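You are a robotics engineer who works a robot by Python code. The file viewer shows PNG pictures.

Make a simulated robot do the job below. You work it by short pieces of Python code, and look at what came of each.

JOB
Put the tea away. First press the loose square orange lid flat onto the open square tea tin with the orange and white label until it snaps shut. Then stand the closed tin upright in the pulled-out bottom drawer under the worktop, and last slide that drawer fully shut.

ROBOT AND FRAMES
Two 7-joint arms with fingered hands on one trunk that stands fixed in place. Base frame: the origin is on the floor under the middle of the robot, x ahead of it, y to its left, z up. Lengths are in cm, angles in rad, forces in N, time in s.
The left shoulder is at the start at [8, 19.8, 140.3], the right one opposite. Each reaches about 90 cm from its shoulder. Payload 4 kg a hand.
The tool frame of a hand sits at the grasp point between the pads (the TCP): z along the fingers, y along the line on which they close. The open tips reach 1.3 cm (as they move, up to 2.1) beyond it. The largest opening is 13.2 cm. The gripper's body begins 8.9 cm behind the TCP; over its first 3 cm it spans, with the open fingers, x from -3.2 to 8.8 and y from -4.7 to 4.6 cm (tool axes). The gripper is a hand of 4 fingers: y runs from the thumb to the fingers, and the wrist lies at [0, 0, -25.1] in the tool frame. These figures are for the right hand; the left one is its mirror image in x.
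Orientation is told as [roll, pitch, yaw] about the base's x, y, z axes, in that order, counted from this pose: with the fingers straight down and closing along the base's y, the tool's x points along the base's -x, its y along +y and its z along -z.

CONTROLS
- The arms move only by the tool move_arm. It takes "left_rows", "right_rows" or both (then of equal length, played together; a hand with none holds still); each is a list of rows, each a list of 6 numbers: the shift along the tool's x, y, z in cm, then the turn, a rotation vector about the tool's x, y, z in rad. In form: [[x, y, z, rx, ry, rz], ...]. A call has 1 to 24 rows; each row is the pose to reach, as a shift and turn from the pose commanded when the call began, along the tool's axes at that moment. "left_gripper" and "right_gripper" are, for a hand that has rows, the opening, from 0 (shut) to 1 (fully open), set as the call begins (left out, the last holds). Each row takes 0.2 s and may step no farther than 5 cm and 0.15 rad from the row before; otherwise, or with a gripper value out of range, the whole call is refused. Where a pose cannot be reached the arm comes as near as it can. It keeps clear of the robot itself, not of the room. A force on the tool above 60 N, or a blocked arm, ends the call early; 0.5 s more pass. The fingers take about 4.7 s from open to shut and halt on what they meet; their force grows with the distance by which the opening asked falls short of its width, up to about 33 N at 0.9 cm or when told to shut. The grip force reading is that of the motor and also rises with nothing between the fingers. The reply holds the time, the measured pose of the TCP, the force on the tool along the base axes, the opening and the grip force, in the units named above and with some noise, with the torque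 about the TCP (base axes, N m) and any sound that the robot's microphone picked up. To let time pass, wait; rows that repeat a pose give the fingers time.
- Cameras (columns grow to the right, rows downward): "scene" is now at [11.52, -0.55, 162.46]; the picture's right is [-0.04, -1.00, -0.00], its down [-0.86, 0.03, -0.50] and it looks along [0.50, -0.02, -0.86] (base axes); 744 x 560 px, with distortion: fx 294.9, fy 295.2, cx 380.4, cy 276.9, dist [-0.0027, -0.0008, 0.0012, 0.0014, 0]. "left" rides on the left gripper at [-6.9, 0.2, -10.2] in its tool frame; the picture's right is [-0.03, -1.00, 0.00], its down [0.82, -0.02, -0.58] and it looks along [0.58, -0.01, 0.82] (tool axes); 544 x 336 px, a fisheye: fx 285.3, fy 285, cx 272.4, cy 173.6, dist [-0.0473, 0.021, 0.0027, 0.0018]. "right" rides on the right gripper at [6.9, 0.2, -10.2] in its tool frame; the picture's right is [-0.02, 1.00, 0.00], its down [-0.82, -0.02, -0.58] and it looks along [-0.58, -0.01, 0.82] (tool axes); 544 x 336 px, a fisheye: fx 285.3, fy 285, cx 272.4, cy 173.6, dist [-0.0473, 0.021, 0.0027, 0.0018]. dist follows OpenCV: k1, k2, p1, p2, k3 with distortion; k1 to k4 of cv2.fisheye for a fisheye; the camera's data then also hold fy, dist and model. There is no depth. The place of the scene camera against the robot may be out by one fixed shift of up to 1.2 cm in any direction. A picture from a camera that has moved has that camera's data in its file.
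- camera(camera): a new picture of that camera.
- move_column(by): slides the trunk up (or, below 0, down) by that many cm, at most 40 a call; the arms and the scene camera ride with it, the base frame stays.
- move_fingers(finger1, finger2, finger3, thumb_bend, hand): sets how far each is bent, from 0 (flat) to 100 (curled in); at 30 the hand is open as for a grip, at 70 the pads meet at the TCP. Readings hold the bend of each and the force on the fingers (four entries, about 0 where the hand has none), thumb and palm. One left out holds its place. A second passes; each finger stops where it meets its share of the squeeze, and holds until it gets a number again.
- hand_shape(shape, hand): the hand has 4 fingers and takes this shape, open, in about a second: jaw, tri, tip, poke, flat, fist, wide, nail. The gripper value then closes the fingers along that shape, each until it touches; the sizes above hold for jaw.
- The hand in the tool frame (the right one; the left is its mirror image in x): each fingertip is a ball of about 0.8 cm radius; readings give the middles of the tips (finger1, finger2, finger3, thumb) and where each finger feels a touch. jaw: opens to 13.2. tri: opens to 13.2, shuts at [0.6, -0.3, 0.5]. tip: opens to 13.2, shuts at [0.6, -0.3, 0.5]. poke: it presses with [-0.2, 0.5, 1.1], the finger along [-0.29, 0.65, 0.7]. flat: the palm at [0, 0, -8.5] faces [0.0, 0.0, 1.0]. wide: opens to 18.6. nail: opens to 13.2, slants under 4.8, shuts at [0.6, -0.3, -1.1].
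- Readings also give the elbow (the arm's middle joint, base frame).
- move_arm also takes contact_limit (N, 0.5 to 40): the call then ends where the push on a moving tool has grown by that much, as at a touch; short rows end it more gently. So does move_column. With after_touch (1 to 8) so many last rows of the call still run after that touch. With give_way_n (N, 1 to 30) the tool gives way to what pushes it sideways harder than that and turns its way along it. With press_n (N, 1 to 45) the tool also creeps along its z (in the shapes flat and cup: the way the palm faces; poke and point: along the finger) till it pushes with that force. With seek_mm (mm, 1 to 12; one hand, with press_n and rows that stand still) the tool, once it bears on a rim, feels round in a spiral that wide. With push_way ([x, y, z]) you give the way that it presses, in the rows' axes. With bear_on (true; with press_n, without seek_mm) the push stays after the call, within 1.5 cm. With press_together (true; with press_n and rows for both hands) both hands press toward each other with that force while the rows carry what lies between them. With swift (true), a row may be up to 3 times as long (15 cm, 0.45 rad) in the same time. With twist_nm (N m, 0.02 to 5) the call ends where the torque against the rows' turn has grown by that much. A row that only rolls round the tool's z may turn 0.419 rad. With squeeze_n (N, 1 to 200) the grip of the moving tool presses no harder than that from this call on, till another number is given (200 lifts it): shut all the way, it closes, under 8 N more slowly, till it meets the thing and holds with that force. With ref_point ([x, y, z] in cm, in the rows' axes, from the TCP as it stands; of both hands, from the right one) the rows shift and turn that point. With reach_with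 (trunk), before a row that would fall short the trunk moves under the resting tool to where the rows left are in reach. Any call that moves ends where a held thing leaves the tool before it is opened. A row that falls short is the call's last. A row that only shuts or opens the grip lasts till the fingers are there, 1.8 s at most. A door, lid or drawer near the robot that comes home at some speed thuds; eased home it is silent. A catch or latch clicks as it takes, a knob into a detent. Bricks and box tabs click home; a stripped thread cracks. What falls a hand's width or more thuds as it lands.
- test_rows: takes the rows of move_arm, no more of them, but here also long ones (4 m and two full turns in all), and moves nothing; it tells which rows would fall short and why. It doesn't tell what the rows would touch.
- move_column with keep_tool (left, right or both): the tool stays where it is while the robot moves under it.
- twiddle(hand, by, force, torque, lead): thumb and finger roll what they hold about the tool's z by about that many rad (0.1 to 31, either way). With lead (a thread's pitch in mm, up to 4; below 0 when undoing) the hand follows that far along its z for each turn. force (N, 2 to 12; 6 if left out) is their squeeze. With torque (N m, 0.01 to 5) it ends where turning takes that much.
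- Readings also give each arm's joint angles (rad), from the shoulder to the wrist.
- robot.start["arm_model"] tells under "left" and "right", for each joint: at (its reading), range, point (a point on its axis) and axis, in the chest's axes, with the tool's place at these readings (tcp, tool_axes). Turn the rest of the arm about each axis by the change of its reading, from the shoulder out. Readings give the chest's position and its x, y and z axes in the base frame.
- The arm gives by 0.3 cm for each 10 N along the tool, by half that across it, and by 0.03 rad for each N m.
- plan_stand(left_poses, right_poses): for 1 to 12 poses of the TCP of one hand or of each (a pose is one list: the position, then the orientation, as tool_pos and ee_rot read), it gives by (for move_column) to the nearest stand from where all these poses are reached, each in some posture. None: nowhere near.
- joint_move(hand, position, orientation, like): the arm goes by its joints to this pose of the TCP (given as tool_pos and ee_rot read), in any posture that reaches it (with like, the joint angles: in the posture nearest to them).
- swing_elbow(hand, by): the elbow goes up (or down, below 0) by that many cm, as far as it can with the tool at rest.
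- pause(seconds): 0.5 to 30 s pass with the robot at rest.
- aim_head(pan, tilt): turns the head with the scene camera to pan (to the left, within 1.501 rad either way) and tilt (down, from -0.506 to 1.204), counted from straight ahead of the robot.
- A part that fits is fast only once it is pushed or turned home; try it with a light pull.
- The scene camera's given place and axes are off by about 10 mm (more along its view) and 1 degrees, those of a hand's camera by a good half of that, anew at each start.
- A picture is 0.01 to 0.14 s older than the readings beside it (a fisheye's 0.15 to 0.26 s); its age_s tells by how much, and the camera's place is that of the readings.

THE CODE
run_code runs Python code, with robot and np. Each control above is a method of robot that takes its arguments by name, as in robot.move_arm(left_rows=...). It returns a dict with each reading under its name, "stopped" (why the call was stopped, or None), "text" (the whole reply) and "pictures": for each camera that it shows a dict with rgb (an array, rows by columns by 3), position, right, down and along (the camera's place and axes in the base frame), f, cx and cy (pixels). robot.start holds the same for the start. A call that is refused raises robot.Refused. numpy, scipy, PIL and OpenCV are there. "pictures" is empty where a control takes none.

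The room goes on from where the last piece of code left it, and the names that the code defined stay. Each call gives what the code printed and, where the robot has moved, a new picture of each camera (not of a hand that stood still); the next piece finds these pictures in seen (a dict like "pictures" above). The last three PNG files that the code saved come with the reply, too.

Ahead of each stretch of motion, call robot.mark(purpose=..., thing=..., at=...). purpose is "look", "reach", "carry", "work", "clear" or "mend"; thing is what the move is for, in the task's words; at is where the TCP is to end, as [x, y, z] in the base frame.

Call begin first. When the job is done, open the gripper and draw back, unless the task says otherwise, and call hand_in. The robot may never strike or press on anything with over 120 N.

Request:
begin()

```text
The code runs in /workdir/runs/start0.
time: 0.0
left_tool_pos: [63.37, -3.76, 112.03]
left_ee_rot: [0.001, 0.0, 0.001]
left_ft_force: [0.2, 0.2, 0.1]
left_moment: [0.04, 0.01, -0.02]
left_grip_width: 13.18
left_gripper_force: 0.0
left_shape: jaw
left_bend: [30.0, 30.0, 30.0, 30.0]
left_finger forces: [0.1, 0.1, 0.0, 0.0, 0.0, 0.0]
left_fingertips: [[-1.82, 7.42, 0.46], [1.83, 7.37, 0.54], [1.73, -7.39, 0.45], [-1.86, -7.47, 0.5]]
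left_joint angles: [-0.398, 1.016, 0.089, 0.922, 1.963, 2.733, -2.351]
left_elbow: [36.51, 7.77, 127.27]
right_tool_pos: [38.01, -50.94, 111.94]
right_ee_rot: [0.0, 0.0, 0.001]
right_ft_force: [-0.5, 0.4, 0.5]
right_moment: [0.01, -0.02, 0.01]
right_grip_width: 13.2
right_gripper_force: 0.0
right_shape: jaw
right_bend: [30.0, 30.0, 30.0, 30.0]
right_finger forces: [0.1, 0.1, 0.0, 0.0, 0.1, 0.1]
right_fingertips: [[1.79, 7.4, 0.45], [-1.86, 7.44, 0.51], [-1.82, -7.4, 0.49], [1.8, -7.42, 0.48]]
right_joint angles: [0.805, -0.159, 1.656, 0.565, 1.845, 2.862, -0.532]
right_elbow: [17.98, -30.19, 126.26]
trunk travel left (down, up): [-81.3, 2.7]
chest position: [0.3, -0.14, 140.34]
chest axes: [[1.0, -0.0002, -0.0027], [0.0002, 1.0, 0.0016], [0.0027, -0.0016, 1.0]]
head pan, tilt: [-0.037, 1.04]
at 0 s; pictures: scene, right, left
```

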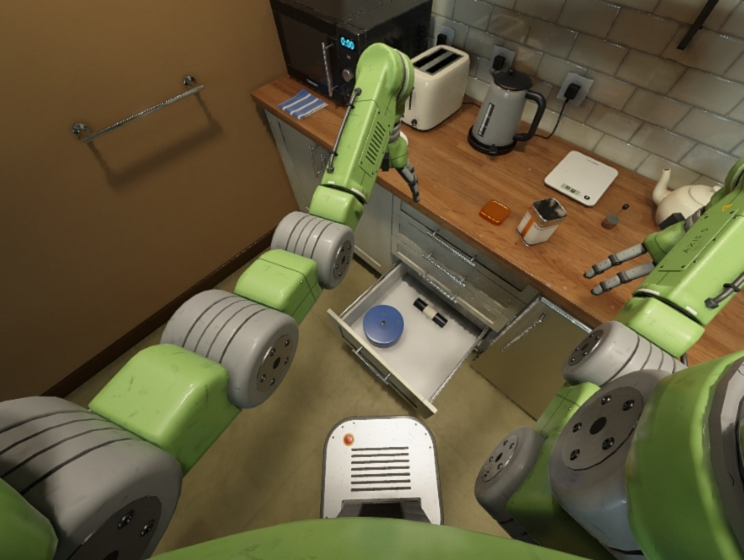

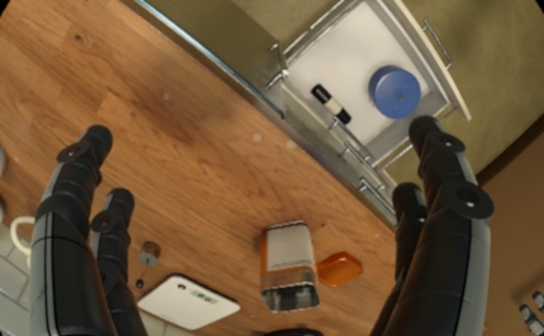

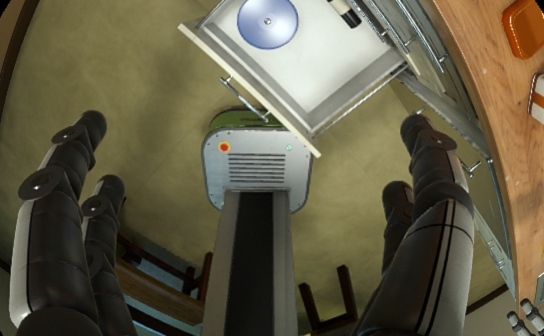

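```python
import json, cv2
from PIL import Image
S=robot.start
print(S.keys())
for k,p in S['pictures'].items():
    print(k,{a:(b if a!='rgb' else b.shape) for a,b in p.items()})
print(S['arm_model'])
for k,p in S['pictures'].items():
    im=Image.fromarray(p['rgb']); im.resize((im.width*2,im.height*2),Image.LANCZOS).save(f'{k}0.png')
print([m for m in dir(robot) if not m.startswith('_')])
```

```text
dict_keys(['stopped', 'text', 'time', 'left_tool_pos', 'left_ee_rot', 'left_ft_force', 'left_moment', 'left_grip_width', 'left_gripper_force', 'left_shape', 'left_bend', 'left_finger forces', 'left_fingertips', 'left_joint angles', 'left_elbow', 'right_tool_pos', 'right_ee_rot', 'right_ft_force', 'right_moment', 'right_grip_width', 'right_gripper_force', 'right_shape', 'right_bend', 'right_finger forces', 'right_fingertips', 'right_joint angles', 'right_elbow', 'trunk travel left (down, up)', 'chest position', 'chest axes', 'head pan, tilt', 'pictures', 'arm_model'])
scene {'position': array([ 11.52,  -0.55, 162.46]), 'right': array([-0.0363, -0.9993, -0.0015]), 'down': array([-0.8632,  0.0321, -0.5039]), 'along': array([ 0.5036, -0.017 , -0.8638]), 'f': 294.9, 'cx': 380.4, 'cy': 276.9, 'fy': 295.2, 'dist': array([-0.0027, -0.0008,  0.0012,  0.0014,  0.    ]), 'model': 'radial', 'age_s': 0.033, 'rgb': (560, 744, 3)}
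right {'position': array([ 30.98, -50.65, 122.36]), 'right': array([ 0.0252,  0.9997, -0.0017]), 'down': array([ 0.8171, -0.0196,  0.5762]), 'along': array([ 0.576 , -0.0159, -0.8173]), 'f': 285.3, 'cx': 272.4, 'cy': 173.6, 'fy': 285.0, 'dist': array([-0.0473,  0.021 ,  0.0027,  0.0018]), 'model': 'fisheye', 'age_s': 0.248, 'rgb': (336, 544, 3)}
left {'position': array([ 70.45,  -3.63, 122.23]), 'right': array([ 0.0257, -0.9997, -0.0018]), 'down': array([-0.8166, -0.0219,  0.5769]), 'along': array([-0.5767, -0.0133, -0.8168]), 'f': 285.3, 'cx': 272.4, 'cy': 173.6, 'fy': 285.0, 'dist': array([-0.0473,  0.021 ,  0.0027,  0.0018]), 'model': 'fisheye', 'age_s': 0.157, 'rgb': (336, 544, 3)}
{'left': {'at': [-0.39863, 1.01561, 0.08919, 0.92118, 1.96332, 2.73319, -2.35043], 'range': [[-1.8675, 1.8675], [-1.15192, 2.16421], [-0.45379, 1.65806], [0.03491, 2.56563], [-2.86234, 2.86234], [-2.86234, 2.86234], [-3.00197, 3.00197]], 'point': [[7.59, 19.99, 10.01], [7.62, 19.97, 0.0], [20.79, 14.42, -8.8], [36.12, 7.96, -13.08], [45.66, 3.94, -11.99], [62.81, -3.28, -2.8], [62.84, -3.29, -9.8]], 'axis': [[-0.0027, 0.0016, 1.0], [-0.3882, -0.9216, 0.0004], [-0.3882, -0.9216, 0.0004], [-0.3882, -0.9216, 0.0004], [-0.8265, 0.348, -0.4426], [-0.611, 0.617, 0.4959], [-0.0046, 0.0023, 1.0]], 'slides': [False, False, False, False, False, False, False], 'tcp': [62.93, -3.34, -27.94], 'tool_axes': [[-1.0, 0.0001, -0.0046], [0.0001, 1.0, -0.0023], [0.0046, -0.0023, -1.0]]}, 'right': {'at': [0.80477, -0.15848, 1.65597, 0.56531, 1.84429, 2.86147, -0.53163], 'range': [[-1.8675, 1.8675], [-1.15192, 2.16421], [-0.45379, 1.65806], [0.03491, 2.56563], [-2.86234, 2.86234], [-2.86234, 2.86234], [-3.00197, 3.00197]], 'point': [[7.59, -19.52, 10.07], [7.62, -19.53, 0.07], [5.83, -17.65, -16.53], [17.61, -29.91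, -14.11], [24.75, -37.33, -12.64], [37.4, -50.5, -2.78], [37.43, -50.53, -9.78]], 'axis': [[0.0027, -0.0016, -1.0], [-0.7207, -0.6932, -0.0009], [-0.7207, -0.6932, -0.0009], [-0.7207, -0.6932, -0.0009], [0.6097, -0.6345, 0.4751], [0.7485, -0.4403, -0.4958], [0.0035, -0.004, -1.0]], 'slides': [False, False, False, False, False, False, False], 'tcp': [37.49, -50.6, -27.92], 'tool_axes': [[-1.0, -0.0009, -0.0035], [-0.0009, 1.0, -0.004], [0.0035, -0.004, -1.0]]}}
['Refused', 'start']
at 0 s; pictures: scene0.png, right0.png, left0.png
```

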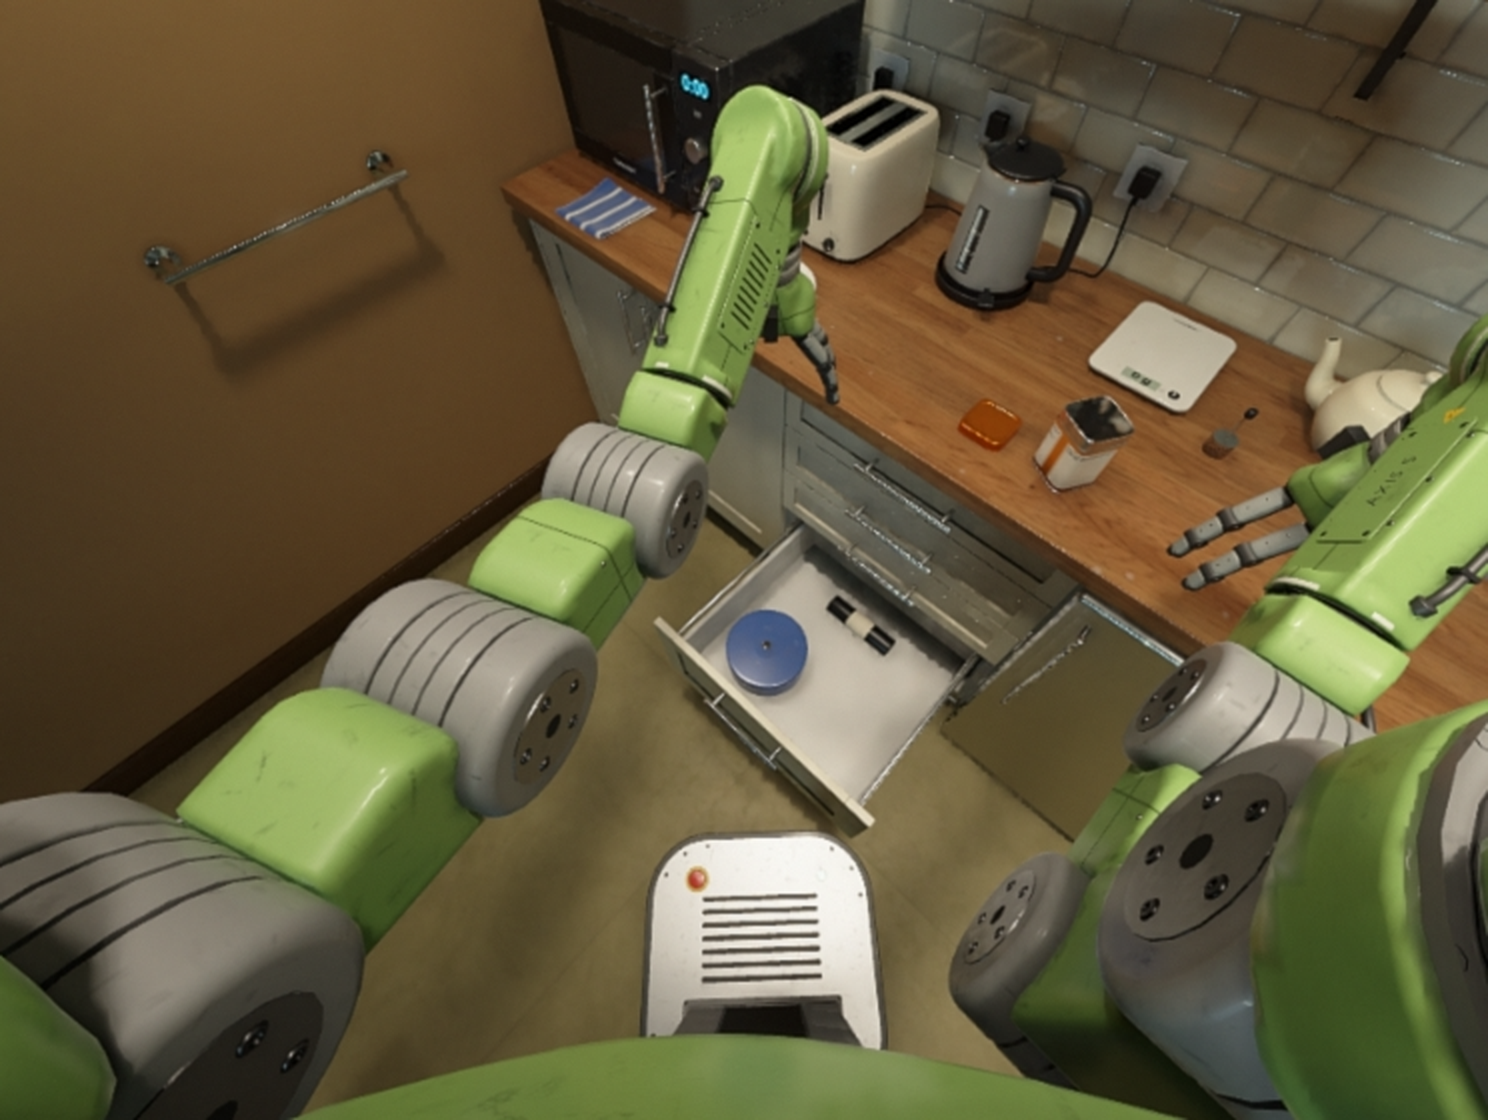

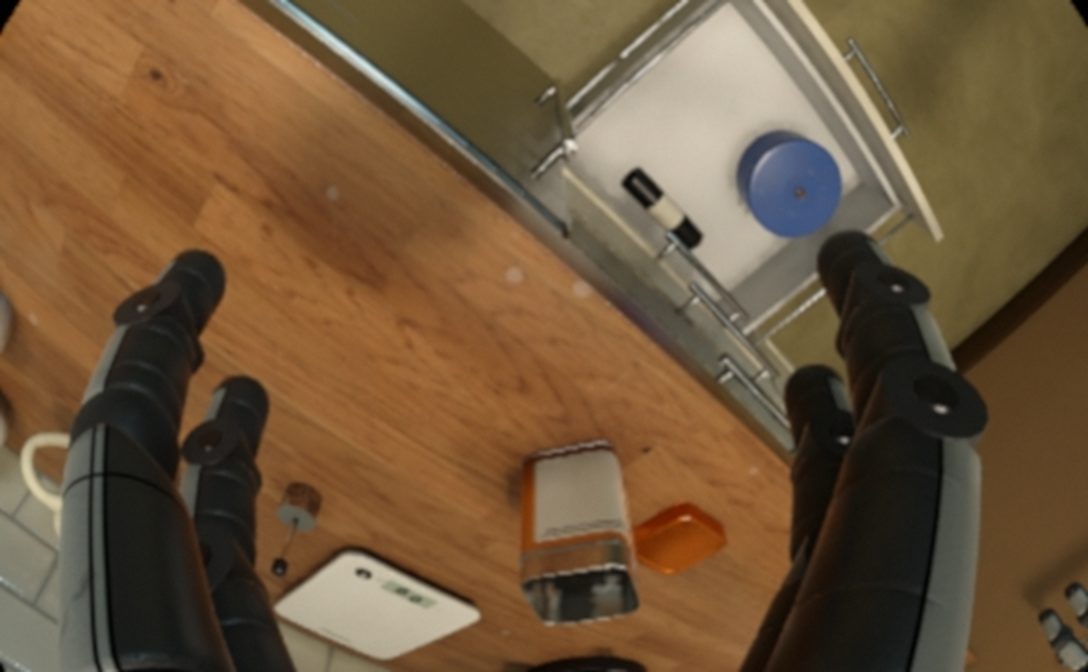

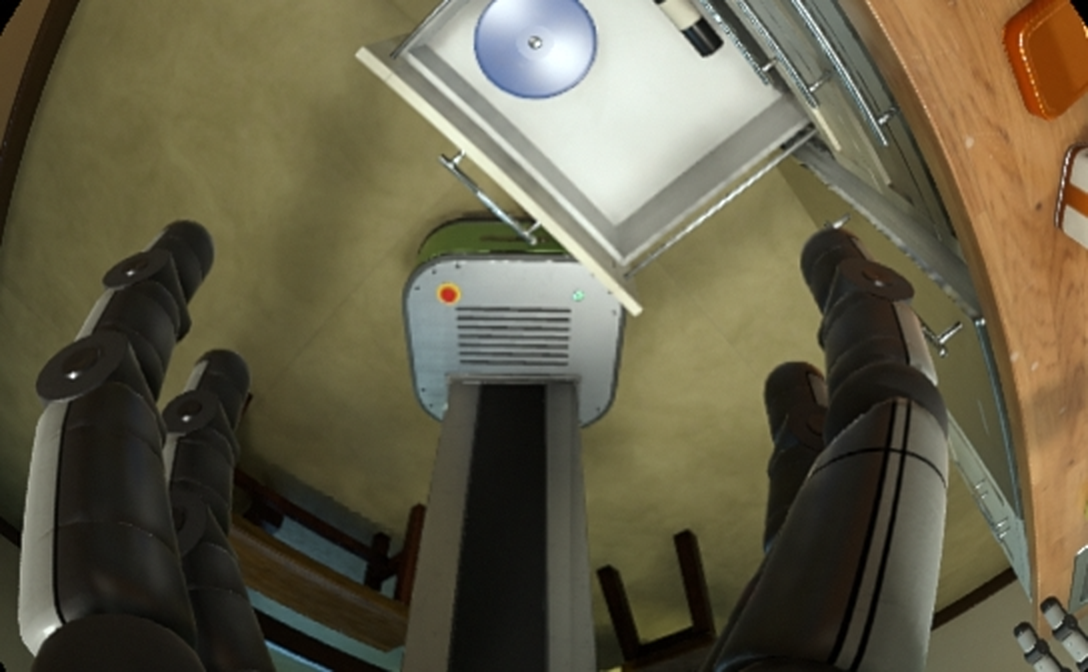

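```python
from scipy.spatial.transform import Rotation as Rot
from scipy.optimize import least_squares
from PIL import ImageDraw
def Kof(p): return np.array([[p['f'],0,p['cx']],[0,p['fy'],p['cy']],[0,0,1.]])
def Rof(p):
    R=np.array([p['right'],p['down'],p['along']],float).T
    u,s,v=np.linalg.svd(R); return u@v
def ray(p,uv):
    pt=np.array(uv,float).reshape(-1,1,2)
    if p['model']=='fisheye': n=cv2.fisheye.undistortPoints(pt,Kof(p),np.array(p['dist'],float))
    else: n=cv2.undistortPoints(pt,Kof(p),np.array(p['dist'],float))
    n=n.reshape(-1,2); d=np.c_[n,np.ones(len(n))]@Rof(p).T
    d/=np.linalg.norm(d,axis=1)[:,None]
    return d[0] if np.ndim(uv)==1 else d
def proj(p,P):
    P=np.array(P,float); one=P.ndim==1
    c=(P.reshape(-1,3)-p['position'])@Rof(p)
    if p['model']=='fisheye':
        r=np.hypot(c[:,0],c[:,1]); th=np.arctan2(r,c[:,2]); k=p['dist']
        td=th*(1+k[0]*th**2+k[1]*th**4+k[2]*th**6+k[3]*th**8)
        uv=np.c_[p['f']*td*c[:,0]/np.maximum(r,1e-9)+p['cx'],p['fy']*td*c[:,1]/np.maximum(r,1e-9)+p['cy']]
    else:
        uv=cv2.projectPoints(c,np.zeros(3),np.zeros(3),Kof(p),np.array(p['dist'],float))[0].reshape(-1,2)
    return uv[0] if one else uv
def onz(p,uv,z):
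    d=ray(p,uv); o=np.array(p['position'])
    return o+d*((z-o[2])/d[...,2])[...,None]
def tri(*obs):
    A=np.zeros((3,3));b=np.zeros(3);L=[]
    for p,uv in obs:
        d=ray(p,uv);o=np.array(p['position']);M=np.eye(3)-np.outer(d,d);A+=M;b+=M@o;L.append((M,o))
    X=np.linalg.solve(A,b)
    return X.round(2),[round(float(np.linalg.norm(M@(X-o))),2) for M,o in L]
def crop(p,box,s,name,pts=None,lines=None,grid=10,gain=1.0):
    x0,y0,x1,y1=box
    a=p['rgb']
    if gain!=1: a=(255*(a/255.)**(1/gain)).astype(np.uint8)
    im=Image.fromarray(a).crop(box).resize(((x1-x0)*s,(y1-y0)*s),Image.BICUBIC)
    d=ImageDraw.Draw(im)
    f=lambda u,v:((u-x0+.5)*s,(v-y0+.5)*s)
    if grid:
        for x in range(-(-x0//grid)*grid,x1,grid):
            X=f(x,0)[0]; d.line([(X,0),(X,8)],fill='cyan'); d.text((X+2,8),str(x),fill='cyan')
        for y in range(-(-y0//grid)*grid,y1,grid):
            Y=f(0,y)[1]; d.line([(0,Y),(8,Y)],fill='cyan'); d.text((10,Y-5),str(y),fill='cyan')
    if pts is not None:
        for u,v in pts:
            X,Y=f(u,v); d.ellipse([X-2,Y-2,X+2,Y+2],outline='lime')
    if lines is not None:
        for l in lines: d.line([f(u,v) for u,v in l],fill='lime')
    im.save(name)
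P0=S['pictures']
crop(P0['scene'],(465,180,585,260),10,'a.png')
crop(P0['right'],(250,210,375,325),8,'b.png')
crop(P0['left'],(470,0,544,135),8,'c.png')
```

```text
at 0 s; pictures: a.png, b.png, c.png
```

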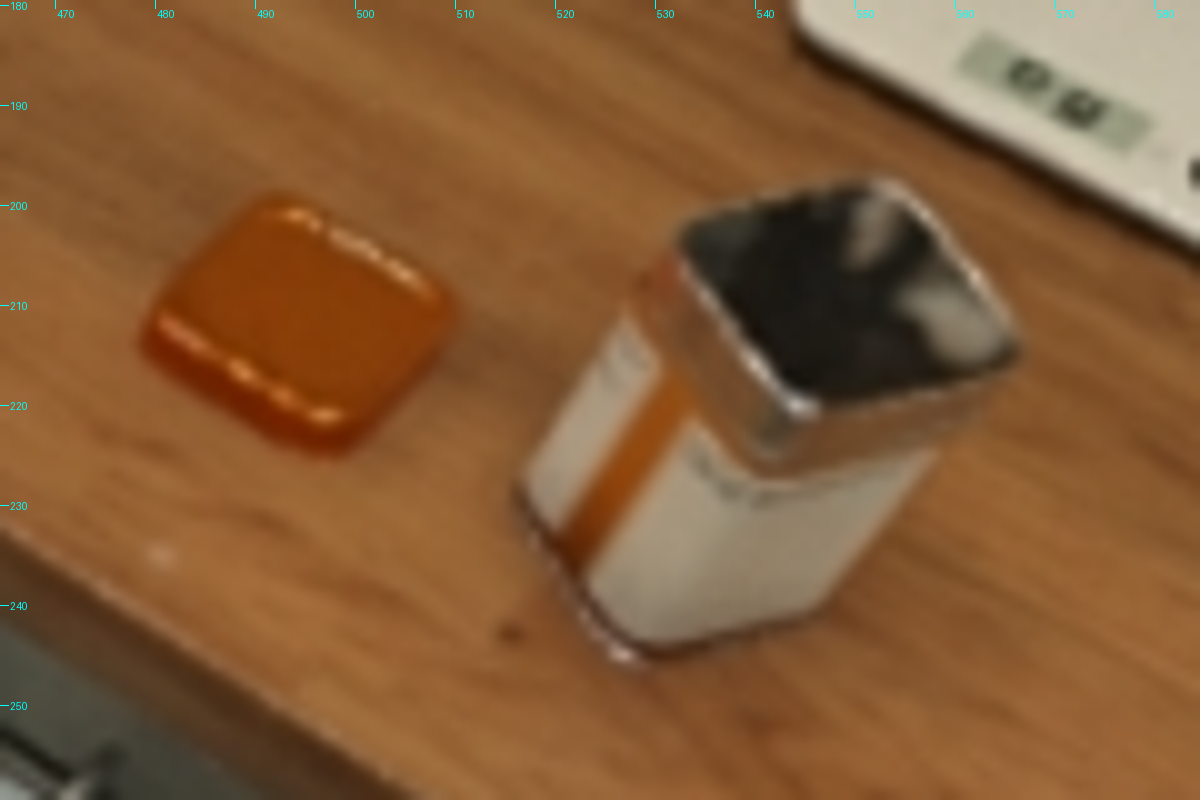

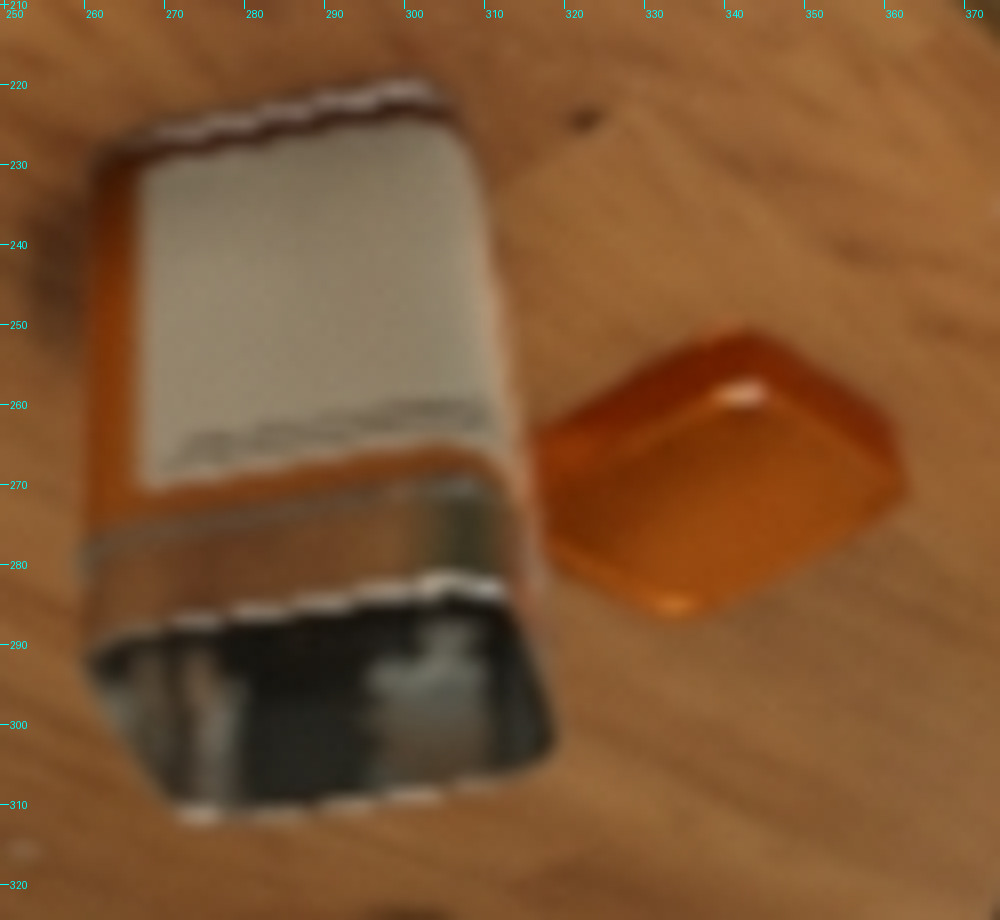

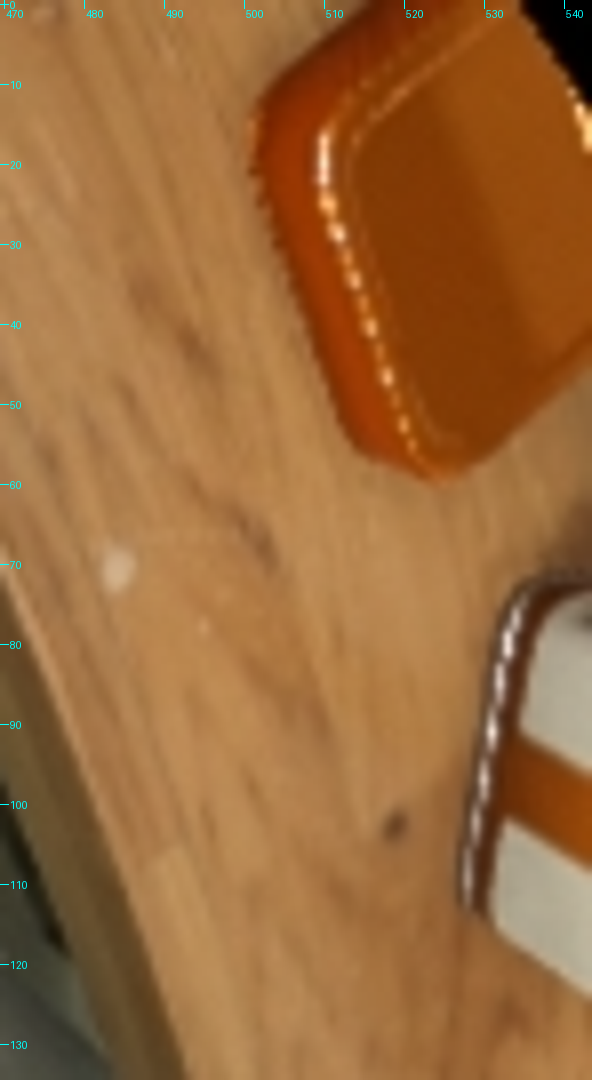

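```python
sc,rc,lc=P0['scene'],P0['right'],P0['left']
print('knot',tri((sc,(515.6,242.9)),(rc,(322.4,224.4)),(lc,(518.8,102.6))))
print('knot',tri((rc,(322.4,224.4)),(lc,(518.8,102.6))))
print('spot',tri((sc,(480.5,235)),(rc,(376.5,235)),(lc,(484.2,70.5))))
print('tin corner',tri((sc,(544.5,220.3)),(rc,(311,283))))
crop(sc,(315,230,555,425),5,'a.png',gain=1.3)
crop(rc,(255,0,485,220),5,'b.png',gain=1.3)
crop(lc,(165,0,485,190),4,'c.png',gain=1.1)
```

```text
knot (array([ 63.28, -43.14,  90.62]), [0.42, 0.43, 0.64])
knot (array([ 63.06, -43.28,  90.48]), [0.49, 0.49])
spot (array([ 66.64, -33.13,  90.69]), [0.37, 0.39, 0.61])
tin corner (array([ 62.93, -46.37, 101.88]), [0.16, 0.16])
at 0 s; pictures: a.png, b.png, c.png
```

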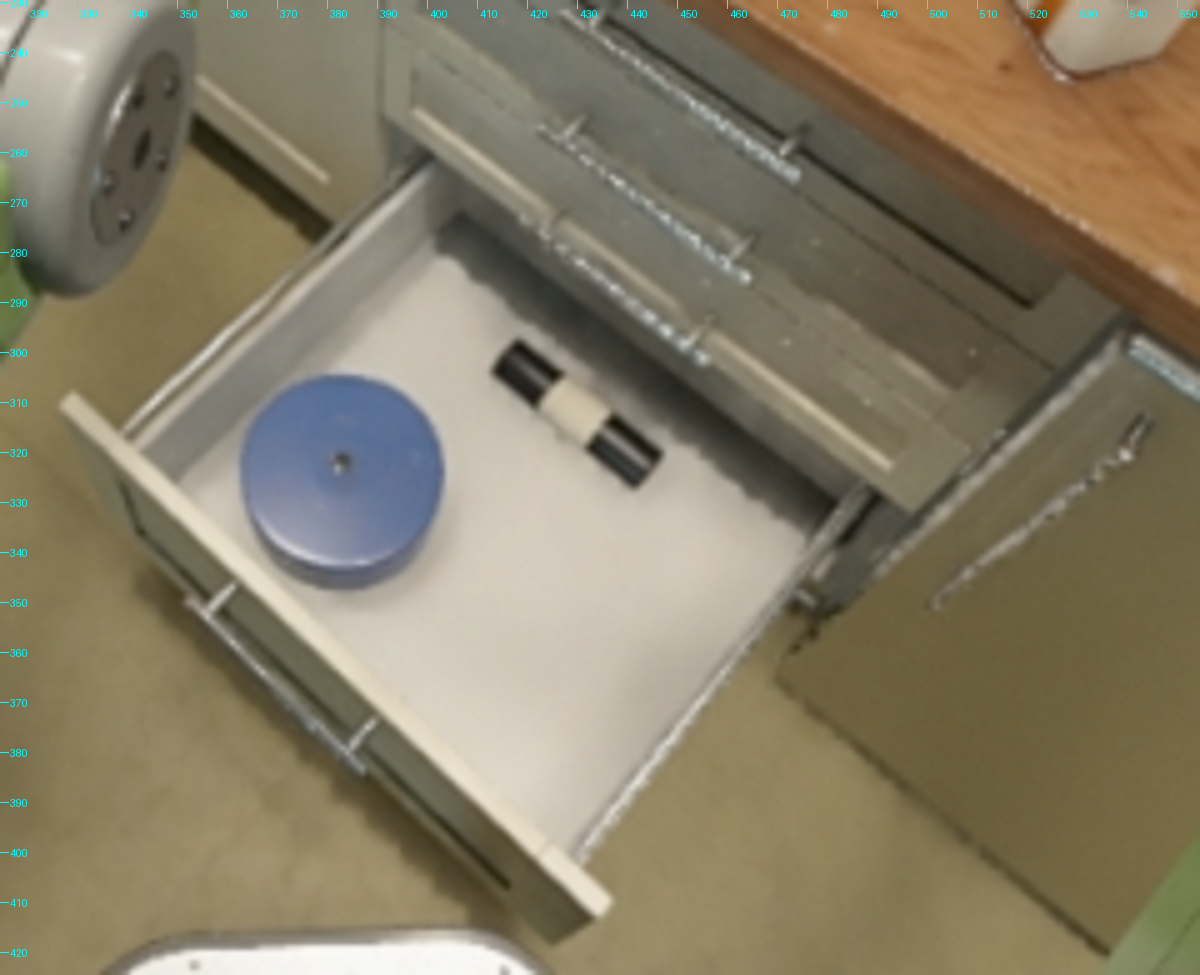

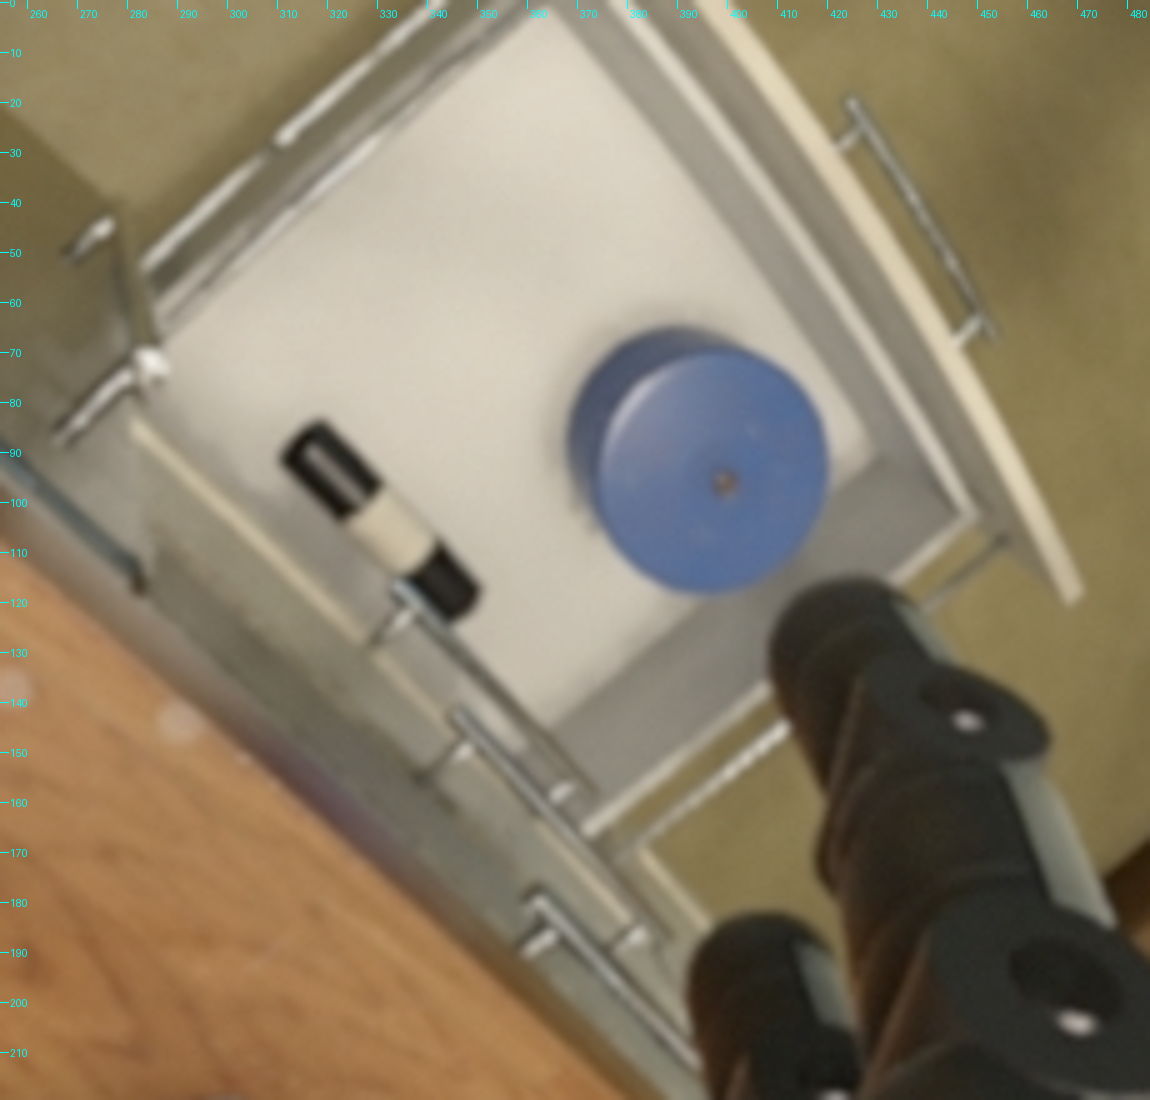

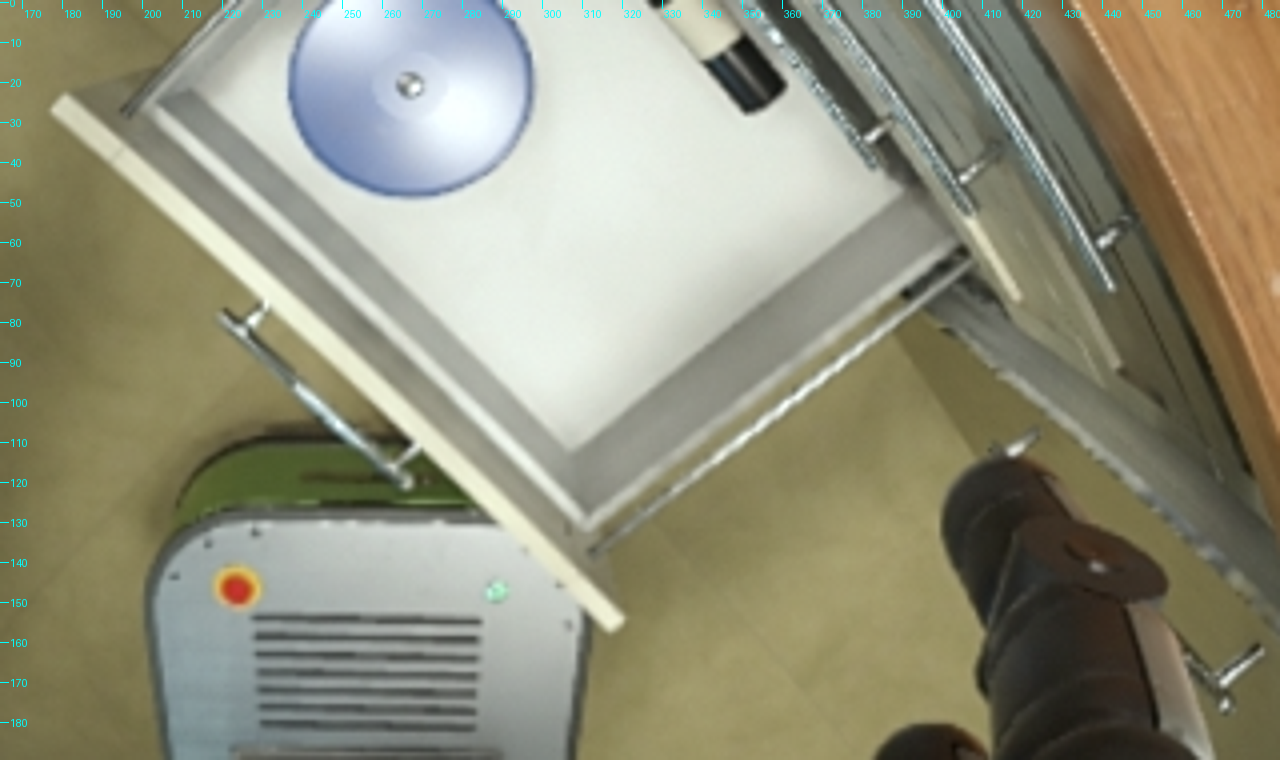

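```python
obs={
'knot':dict(s=(515.6,242.9),r=(322.4,224.4),l=(518.8,102.6)),
'spot':dict(s=(480.5,235),r=(376.5,235),l=(484.2,70.5)),
'knob':dict(s=(382.7,322),r=(399.4,96.2),l=(267,21)),
'frontL_out':dict(s=(326.3,310.5),r=(471.2,118.3),l=(177.3,27)),
'frontL_in':dict(s=(328.7,307.8),r=(468,120.6),l=(181,22.7)),
'frontR_out':dict(s=(434.5,413),l=(317,157.5)),
'frontR_in':dict(s=(437,409.5),l=(320.6,154.5)),
'hL':dict(s=(355.7,351.7),r=(451,63),l=(226,81)),
'hR':dict(s=(384.3,379.6),r=(427.2,24.5),l=(263,116.5)),
'hLend':dict(s=(352,348.5),r=(453.7,66.7),l=(219.7,77)),
'hRend':dict(s=(387.8,383.4),r=(424.5,19),l=(267,121)),
'floorFL':dict(r=(430.5,91),l=(211.5,22.5)),
'floorFR':dict(r=(364,0.5),l=(307,113)),
'topFL':dict(r=(448.5,102),l=(202,25.5)),
'h3R':dict(s=(453.5,299),r=(336,121),l=(380,35)),
'h2R':dict(s=(461,282),r=(349,147),l=(404,45.5)),
'h1R':dict(s=(471,261.5),r=(365.5,185),l=(439,61)),
'h1Rend':dict(s=(474.3,264.8),r=(361,178.5),l=(442.7,72)),
'h2Rend':dict(s=(464.5,285),r=(345.8,141.5),l=(407.7,52)),
'h3Rend':dict(s=(456.3,301.8),r=(333.7,116.5),l=(383.5,41)),
'rollR':dict(s=(444.7,323.7),r=(314.5,87),l=(356.5,24.5)),
'estop':dict(s=(348,439),l=(223.8,146.7)),
'spot2':dict(s=(547.5,284.5),r=(290.3,143.8)),
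'spot3':dict(s=(564.7,287),r=(257,137)),
}
cams=dict(s=sc,r=rc,l=lc)
def adj(p,x):
    q=dict(p);R=Rof(p)
    q['position']=p['position']+R@x[:3]
    R2=R@Rot.from_rotvec(x[3:6]).as_matrix()
    q['right'],q['down'],q['along']=R2.T
    return q
names=list(obs)
X0=np.array([tri(*[(cams[c],uv) for c,uv in obs[n].items()])[0] for n in names])
sig=dict(s=np.array([.6,.6,1.,.012,.012,.012]),r=np.array([.35,.35,.5,.007,.007,.007]),l=np.array([.35,.35,.5,.007,.007,.007]))
def res(x):
    cs={c:adj(cams[c],x[i*6:i*6+6]) for i,c in enumerate('srl')}
    X=x[18:].reshape(-1,3);r=[]
    for n,P in zip(names,X):
        for c,uv in obs[n].items(): r+=list((proj(cs[c],P)-uv)/0.6)
    for i,c in enumerate('srl'): r+=list(x[i*6:i*6+6]/sig[c])
    return np.array(r)
o=least_squares(res,np.r_[np.zeros(18),X0.ravel()],loss='soft_l1')
print(o.x[:18].reshape(3,6).round(4),np.sqrt(np.mean(o.fun**2)))
CAL={'scene':o.x[:6],'right':o.x[6:12],'left':o.x[12:18]}
PT=dict(zip(names,o.x[18:].reshape(-1,3)))
cs={c:adj(cams[c],o.x[i*6:i*6+6]) for i,c in enumerate('srl')}
for n,a in zip(names,X0): print(n,PT[n].round(1),a,[np.round(proj(cs[c],PT[n])-uv,1).tolist() for c,uv in obs[n].items()])
```

```text
[[ 1.1250e-01 -1.8050e-01 -1.6392e+00 -9.9000e-03 -3.5000e-03 -8.0000e-04]
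 [ 1.6540e-01 -1.6740e-01  2.9430e-01 -1.0000e-04  3.0000e-03 -7.0000e-04]
 [ 1.2050e-01  4.0000e-04 -1.8350e-01  2.1000e-03  9.0000e-03  6.3000e-03]] 0.488978204389683
knot [ 63.  -43.3  90.9] [ 63.28 -43.14  90.62] [[0.2, -0.0], [0.0, 0.0], [-0.1, -0.0]]
spot [ 66.4 -33.4  90.8] [ 66.64 -33.13  90.69] [[0.4, 0.0], [0.1, -0.0], [-0.1, -0.1]]
knob [63.8 -3.1 26.1] [64.06 -2.98 26.96] [[0.1, -0.1], [0.2, -0.2], [0.0, -0.1]]
frontL_out [64.2 22.3 41.6] [64.41 21.93 42.83] [[0.1, -0.2], [0.2, -0.4], [0.0, -0.2]]
frontL_in [65.4 21.2 41.5] [65.63 20.89 42.59] [[0.4, 0.1], [0.3, -0.2], [-0.1, -0.2]]
frontR_out [ 20.8 -20.8  41.7] [ 22.22 -19.85  44.35] [[-0.1, 0.0], [0.1, 0.0]]
frontR_in [ 22.  -21.9  41.6] [ 23.35 -20.93  44.27] [[-0.1, 0.0], [0.1, 0.0]]
hL [45.8  9.1 38.7] [46.22  9.03 39.82] [[0.3, 0.2], [-0.5, 0.5], [-0.6, 0.3]]
hR [34.  -2.5 38.9] [34.59 -2.41 39.86] [[-0.0, -0.0], [-0.1, 0.1], [-0.0, 0.1]]
hLend [47.1 10.9 38.5] [47.53 10.73 39.66] [[-0.1, 0.6], [-0.2, 1.0], [-0.0, 0.2]]
hRend [32.5 -3.8 39. ] [33.04 -3.69 39.97] [[-0.2, 0.1], [-0.2, 0.2], [-0.0, 0.2]]
floorFL [63.1 17.  16.9] [63.25 17.97 15.47] [[0.9, -0.5], [0.3, -0.5]]
floorFR [ 29.1 -19.   22.8] [ 28.65 -18.32  21.2 ] [[0.3, -0.3], [0.3, -0.4]]
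topFL [63.  17.7 30.3] [63.07 18.61 29.41] [[-0.3, 0.2], [-0.1, 0.2]]
h3R [ 64.4 -33.1  49.1] [ 64.68 -32.9   49.17] [[-0.6, -0.2], [0.1, -0.4], [0.5, -0.1]]
h2R [ 64.2 -32.9  64.4] [ 64.56 -32.71  64.35] [[-0.2, -0.0], [0.0, -0.1], [0.2, -0.1]]
h1R [ 64.4 -32.9  79.2] [ 64.61 -32.71  79.04] [[-0.3, -0.7], [-0.2, -0.1], [-0.1, 0.2]]
h1Rend [ 62.6 -34.1  79.3] [ 62.98 -33.76  79.17] [[1.0, -0.0], [0.3, -0.1], [-0.0, -0.2]]
h2Rend [ 62.8 -34.   64.5] [ 63.15 -33.77  64.41] [[-0.3, 0.1], [-0.3, 0.3], [-0.2, 0.3]]
h3Rend [ 62.8 -34.   49.6] [ 63.15 -33.83  49.59] [[-0.4, -0.2], [-0.1, -0.1], [0.1, 0.1]]
rollR [ 64.4 -35.3  18.6] [ 64.74 -35.    18.91] [[0.1, 0.3], [-0.1, 0.6], [-0.3, 0.2]]
estop [13.6 13.5 23. ] [15.65 13.27 27.34] [[-0.0, -0.0], [0.0, 0.0]]
spot2 [ 48.6 -48.6  90.6] [ 49.61 -48.81  89.53] [[0.0, -0.2], [0.0, -0.1]]
spot3 [ 47.2 -52.7  91.2] [ 48.42 -53.14  89.81] [[-0.0, 0.2], [-0.0, 0.1]]
at 0 s; pictures: none, as the robot has not moved
```

```python
def C(p,name): return adj(p,CAL[name])
sc2,rc2,lc2=cs['s'],cs['r'],cs['l']
ang=np.radians(44.8)
E=np.array([np.cos(ang),np.sin(ang),0]);N=np.array([np.sin(ang),-np.cos(ang),0])
def uvz(P): P=np.array(P); return np.stack([P@E,P@N,P[...,2]],-1)
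def xyz(u,v,z): return u*E+v*N+np.array([0,0,z])
for n in names: print(n,uvz(PT[n]).round(1))
print('edge',uvz(onz(sc2,[(466,232.5),(506,259),(555,290)],90.8)).round(1))
def rsq(cx,cy,yaw,a,r,z,n=8,b=None):
    b=a if b is None else b
    pts=[]
    for k,(sx,sy) in enumerate([(1,1),(-1,1),(-1,-1),(1,-1)]):
        for t in np.linspace(0,np.pi/2,n)+k*np.pi/2:
            pts.append([sx*(a/2-r)+r*np.cos(t),sy*(b/2-r)+r*np.sin(t)])
    pts=np.array(pts+[pts[0]]);out=[]
    for p,q in zip(pts[:-1],pts[1:]):
        m=max(1,int(np.linalg.norm(q-p)>1.5)*6)
        out+=[p+(q-p)*i/m for i in range(m)]
    pts=np.array(out+[out[0]])
    c,s=np.cos(yaw),np.sin(yaw)
    return np.c_[cx+pts[:,0]*c-pts[:,1]*s,cy+pts[:,0]*s+pts[:,1]*c,np.full(len(pts),z)]
def dpoly(uv,poly):
    uv=np.array(uv,float)[:,None,:];a=poly[:-1][None];b=poly[1:][None]
    t=np.clip(((uv-a)*(b-a)).sum(-1)/np.maximum(((b-a)**2).sum(-1),1e-12),0,1)
    d=np.linalg.norm(uv-a-t[...,None]*(b-a),axis=-1).min(1)
    sg=np.array([cv2.pointPolygonTest(poly.astype(np.float32),(float(x),float(y)),False) for x,y in uv[:,0]])
    return d*np.where(sg>0,-1,1)
def cz(pts,box,s): return np.array(pts)/s-.5+np.array(box[:2])
rim_s=cz([(690,268),(740,338),(785,395),(812,410),(900,392),(990,370),(1018,345),(975,275),(925,215),(880,181),(800,193),(720,213),(682,238)],(465,180),10)
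rim_r=cz([(190,622),(300,606),(420,588),(490,588),(525,650),(556,735),(520,773),(420,795),(300,813),(200,815),(130,742),(85,665),(115,640)],(250,210),8)
def r1(x):
    P=rsq(*x[:6]); return np.r_[dpoly(rim_s,proj(sc2,P)),dpoly(rim_r,proj(rc2,P))]
o=least_squares(r1,[66,-49,0.1,7.5,1.2,102]);print('tin rim',o.x.round(3),np.abs(o.fun).max());TIN=o.x
def hull(p,Ps):
    uv=proj(p,np.vstack(Ps));from scipy.spatial import ConvexHull
    h=ConvexHull(uv).vertices;return uv[np.r_[h,h[0]]]
lid_s=cz([(140,340),(160,290),(210,235),(255,198),(290,193),(370,235),(440,277),(460,310),(430,370),(380,425),(335,458),(280,443),(200,392)],(465,180),10)
lid_r=cz([(560,420),(650,365),(740,330),(820,365),(885,412),(908,485),(850,540),(760,590),(680,620),(610,592),(560,560)],(250,210),8)
lid_l=cz([(370,3),(310,50),(260,100),(250,150),(280,260),(320,375),(355,448),(430,482),(490,440),(585,365)],(470,0),8)
def r2(x):
    Ps=[rsq(*x[:5],90.8),rsq(*x[:5],90.8+x[5])]
    return np.r_[dpoly(lid_s,hull(sc2,Ps)),dpoly(lid_r,hull(rc2,Ps)),dpoly(lid_l,hull(lc2,Ps))]
o=least_squares(r2,[73,-39,0.9,7.5,1.2,1.8]);print('lid',o.x.round(3),o.fun.round(1));LID=o.x
def ov(p): return [proj(p,rsq(*TIN)),proj(p,rsq(*TIN[:5],90.8)),proj(p,rsq(*LID[:5],90.8)),proj(p,rsq(*LID[:5],90.8+LID[5]))]
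crop(sc2,(465,180,585,260),10,'a.png',lines=ov(sc2))
crop(rc2,(250,210,375,325),8,'b.png',lines=ov(rc2))
crop(lc2,(470,0,544,135),8,'c.png',lines=ov(lc2))
```

```text
knot [14.1 75.1 90.9]
spot [23.6 70.4 90.8]
knob [43.1 47.1 26.1]
frontL_out [61.3 29.4 41.6]
frontL_in [61.4 31.  41.5]
frontR_out [ 0.1 29.4 41.7]
frontR_in [ 0.1 31.  41.6]
hL [38.9 25.8 38.7]
hR [22.4 25.7 38.9]
hLend [41.1 25.5 38.5]
hRend [20.4 25.5 39. ]
floorFL [56.8 32.4 16.9]
floorFR [ 7.3 34.  22.8]
topFL [57.2 31.9 30.3]
h3R [22.4 68.8 49.1]
h2R [22.4 68.6 64.4]
h1R [22.5 68.7 79.2]
h1Rend [20.4 68.3 79.3]
h2Rend [20.6 68.4 64.5]
h3Rend [20.6 68.4 49.6]
rollR [20.8 70.4 18.6]
estop [19.2  0.  23. ]
spot2 [ 0.2 68.7 90.6]
spot3 [-3.6 70.7 91.2]
edge [[27.5 68.1 90.8]
 [13.2 68.  90.8]
 [-2.1 68.4 90.8]]
tin rim [ 65.878 -48.778   0.256   7.235   1.3   102.403] 0.5175329378421054
lid [ 74.733 -39.222   0.771   7.66    1.458   1.733] [ 0.2  0.1  0.6  0.3  0.4  0.5  0.4  0.   0.   0.3 -0.1 -0.2 -0.3 -0.2
  0.  -0.3  0.3  0.3 -0.2 -0.2  0.  -0.  -0.5 -0.9  0.2  0.1 -0.3 -0.4
 -0.2 -0.2  0.1  0.4 -0.4  0.4]
at 0 s; pictures: a.png, b.png, c.png
```

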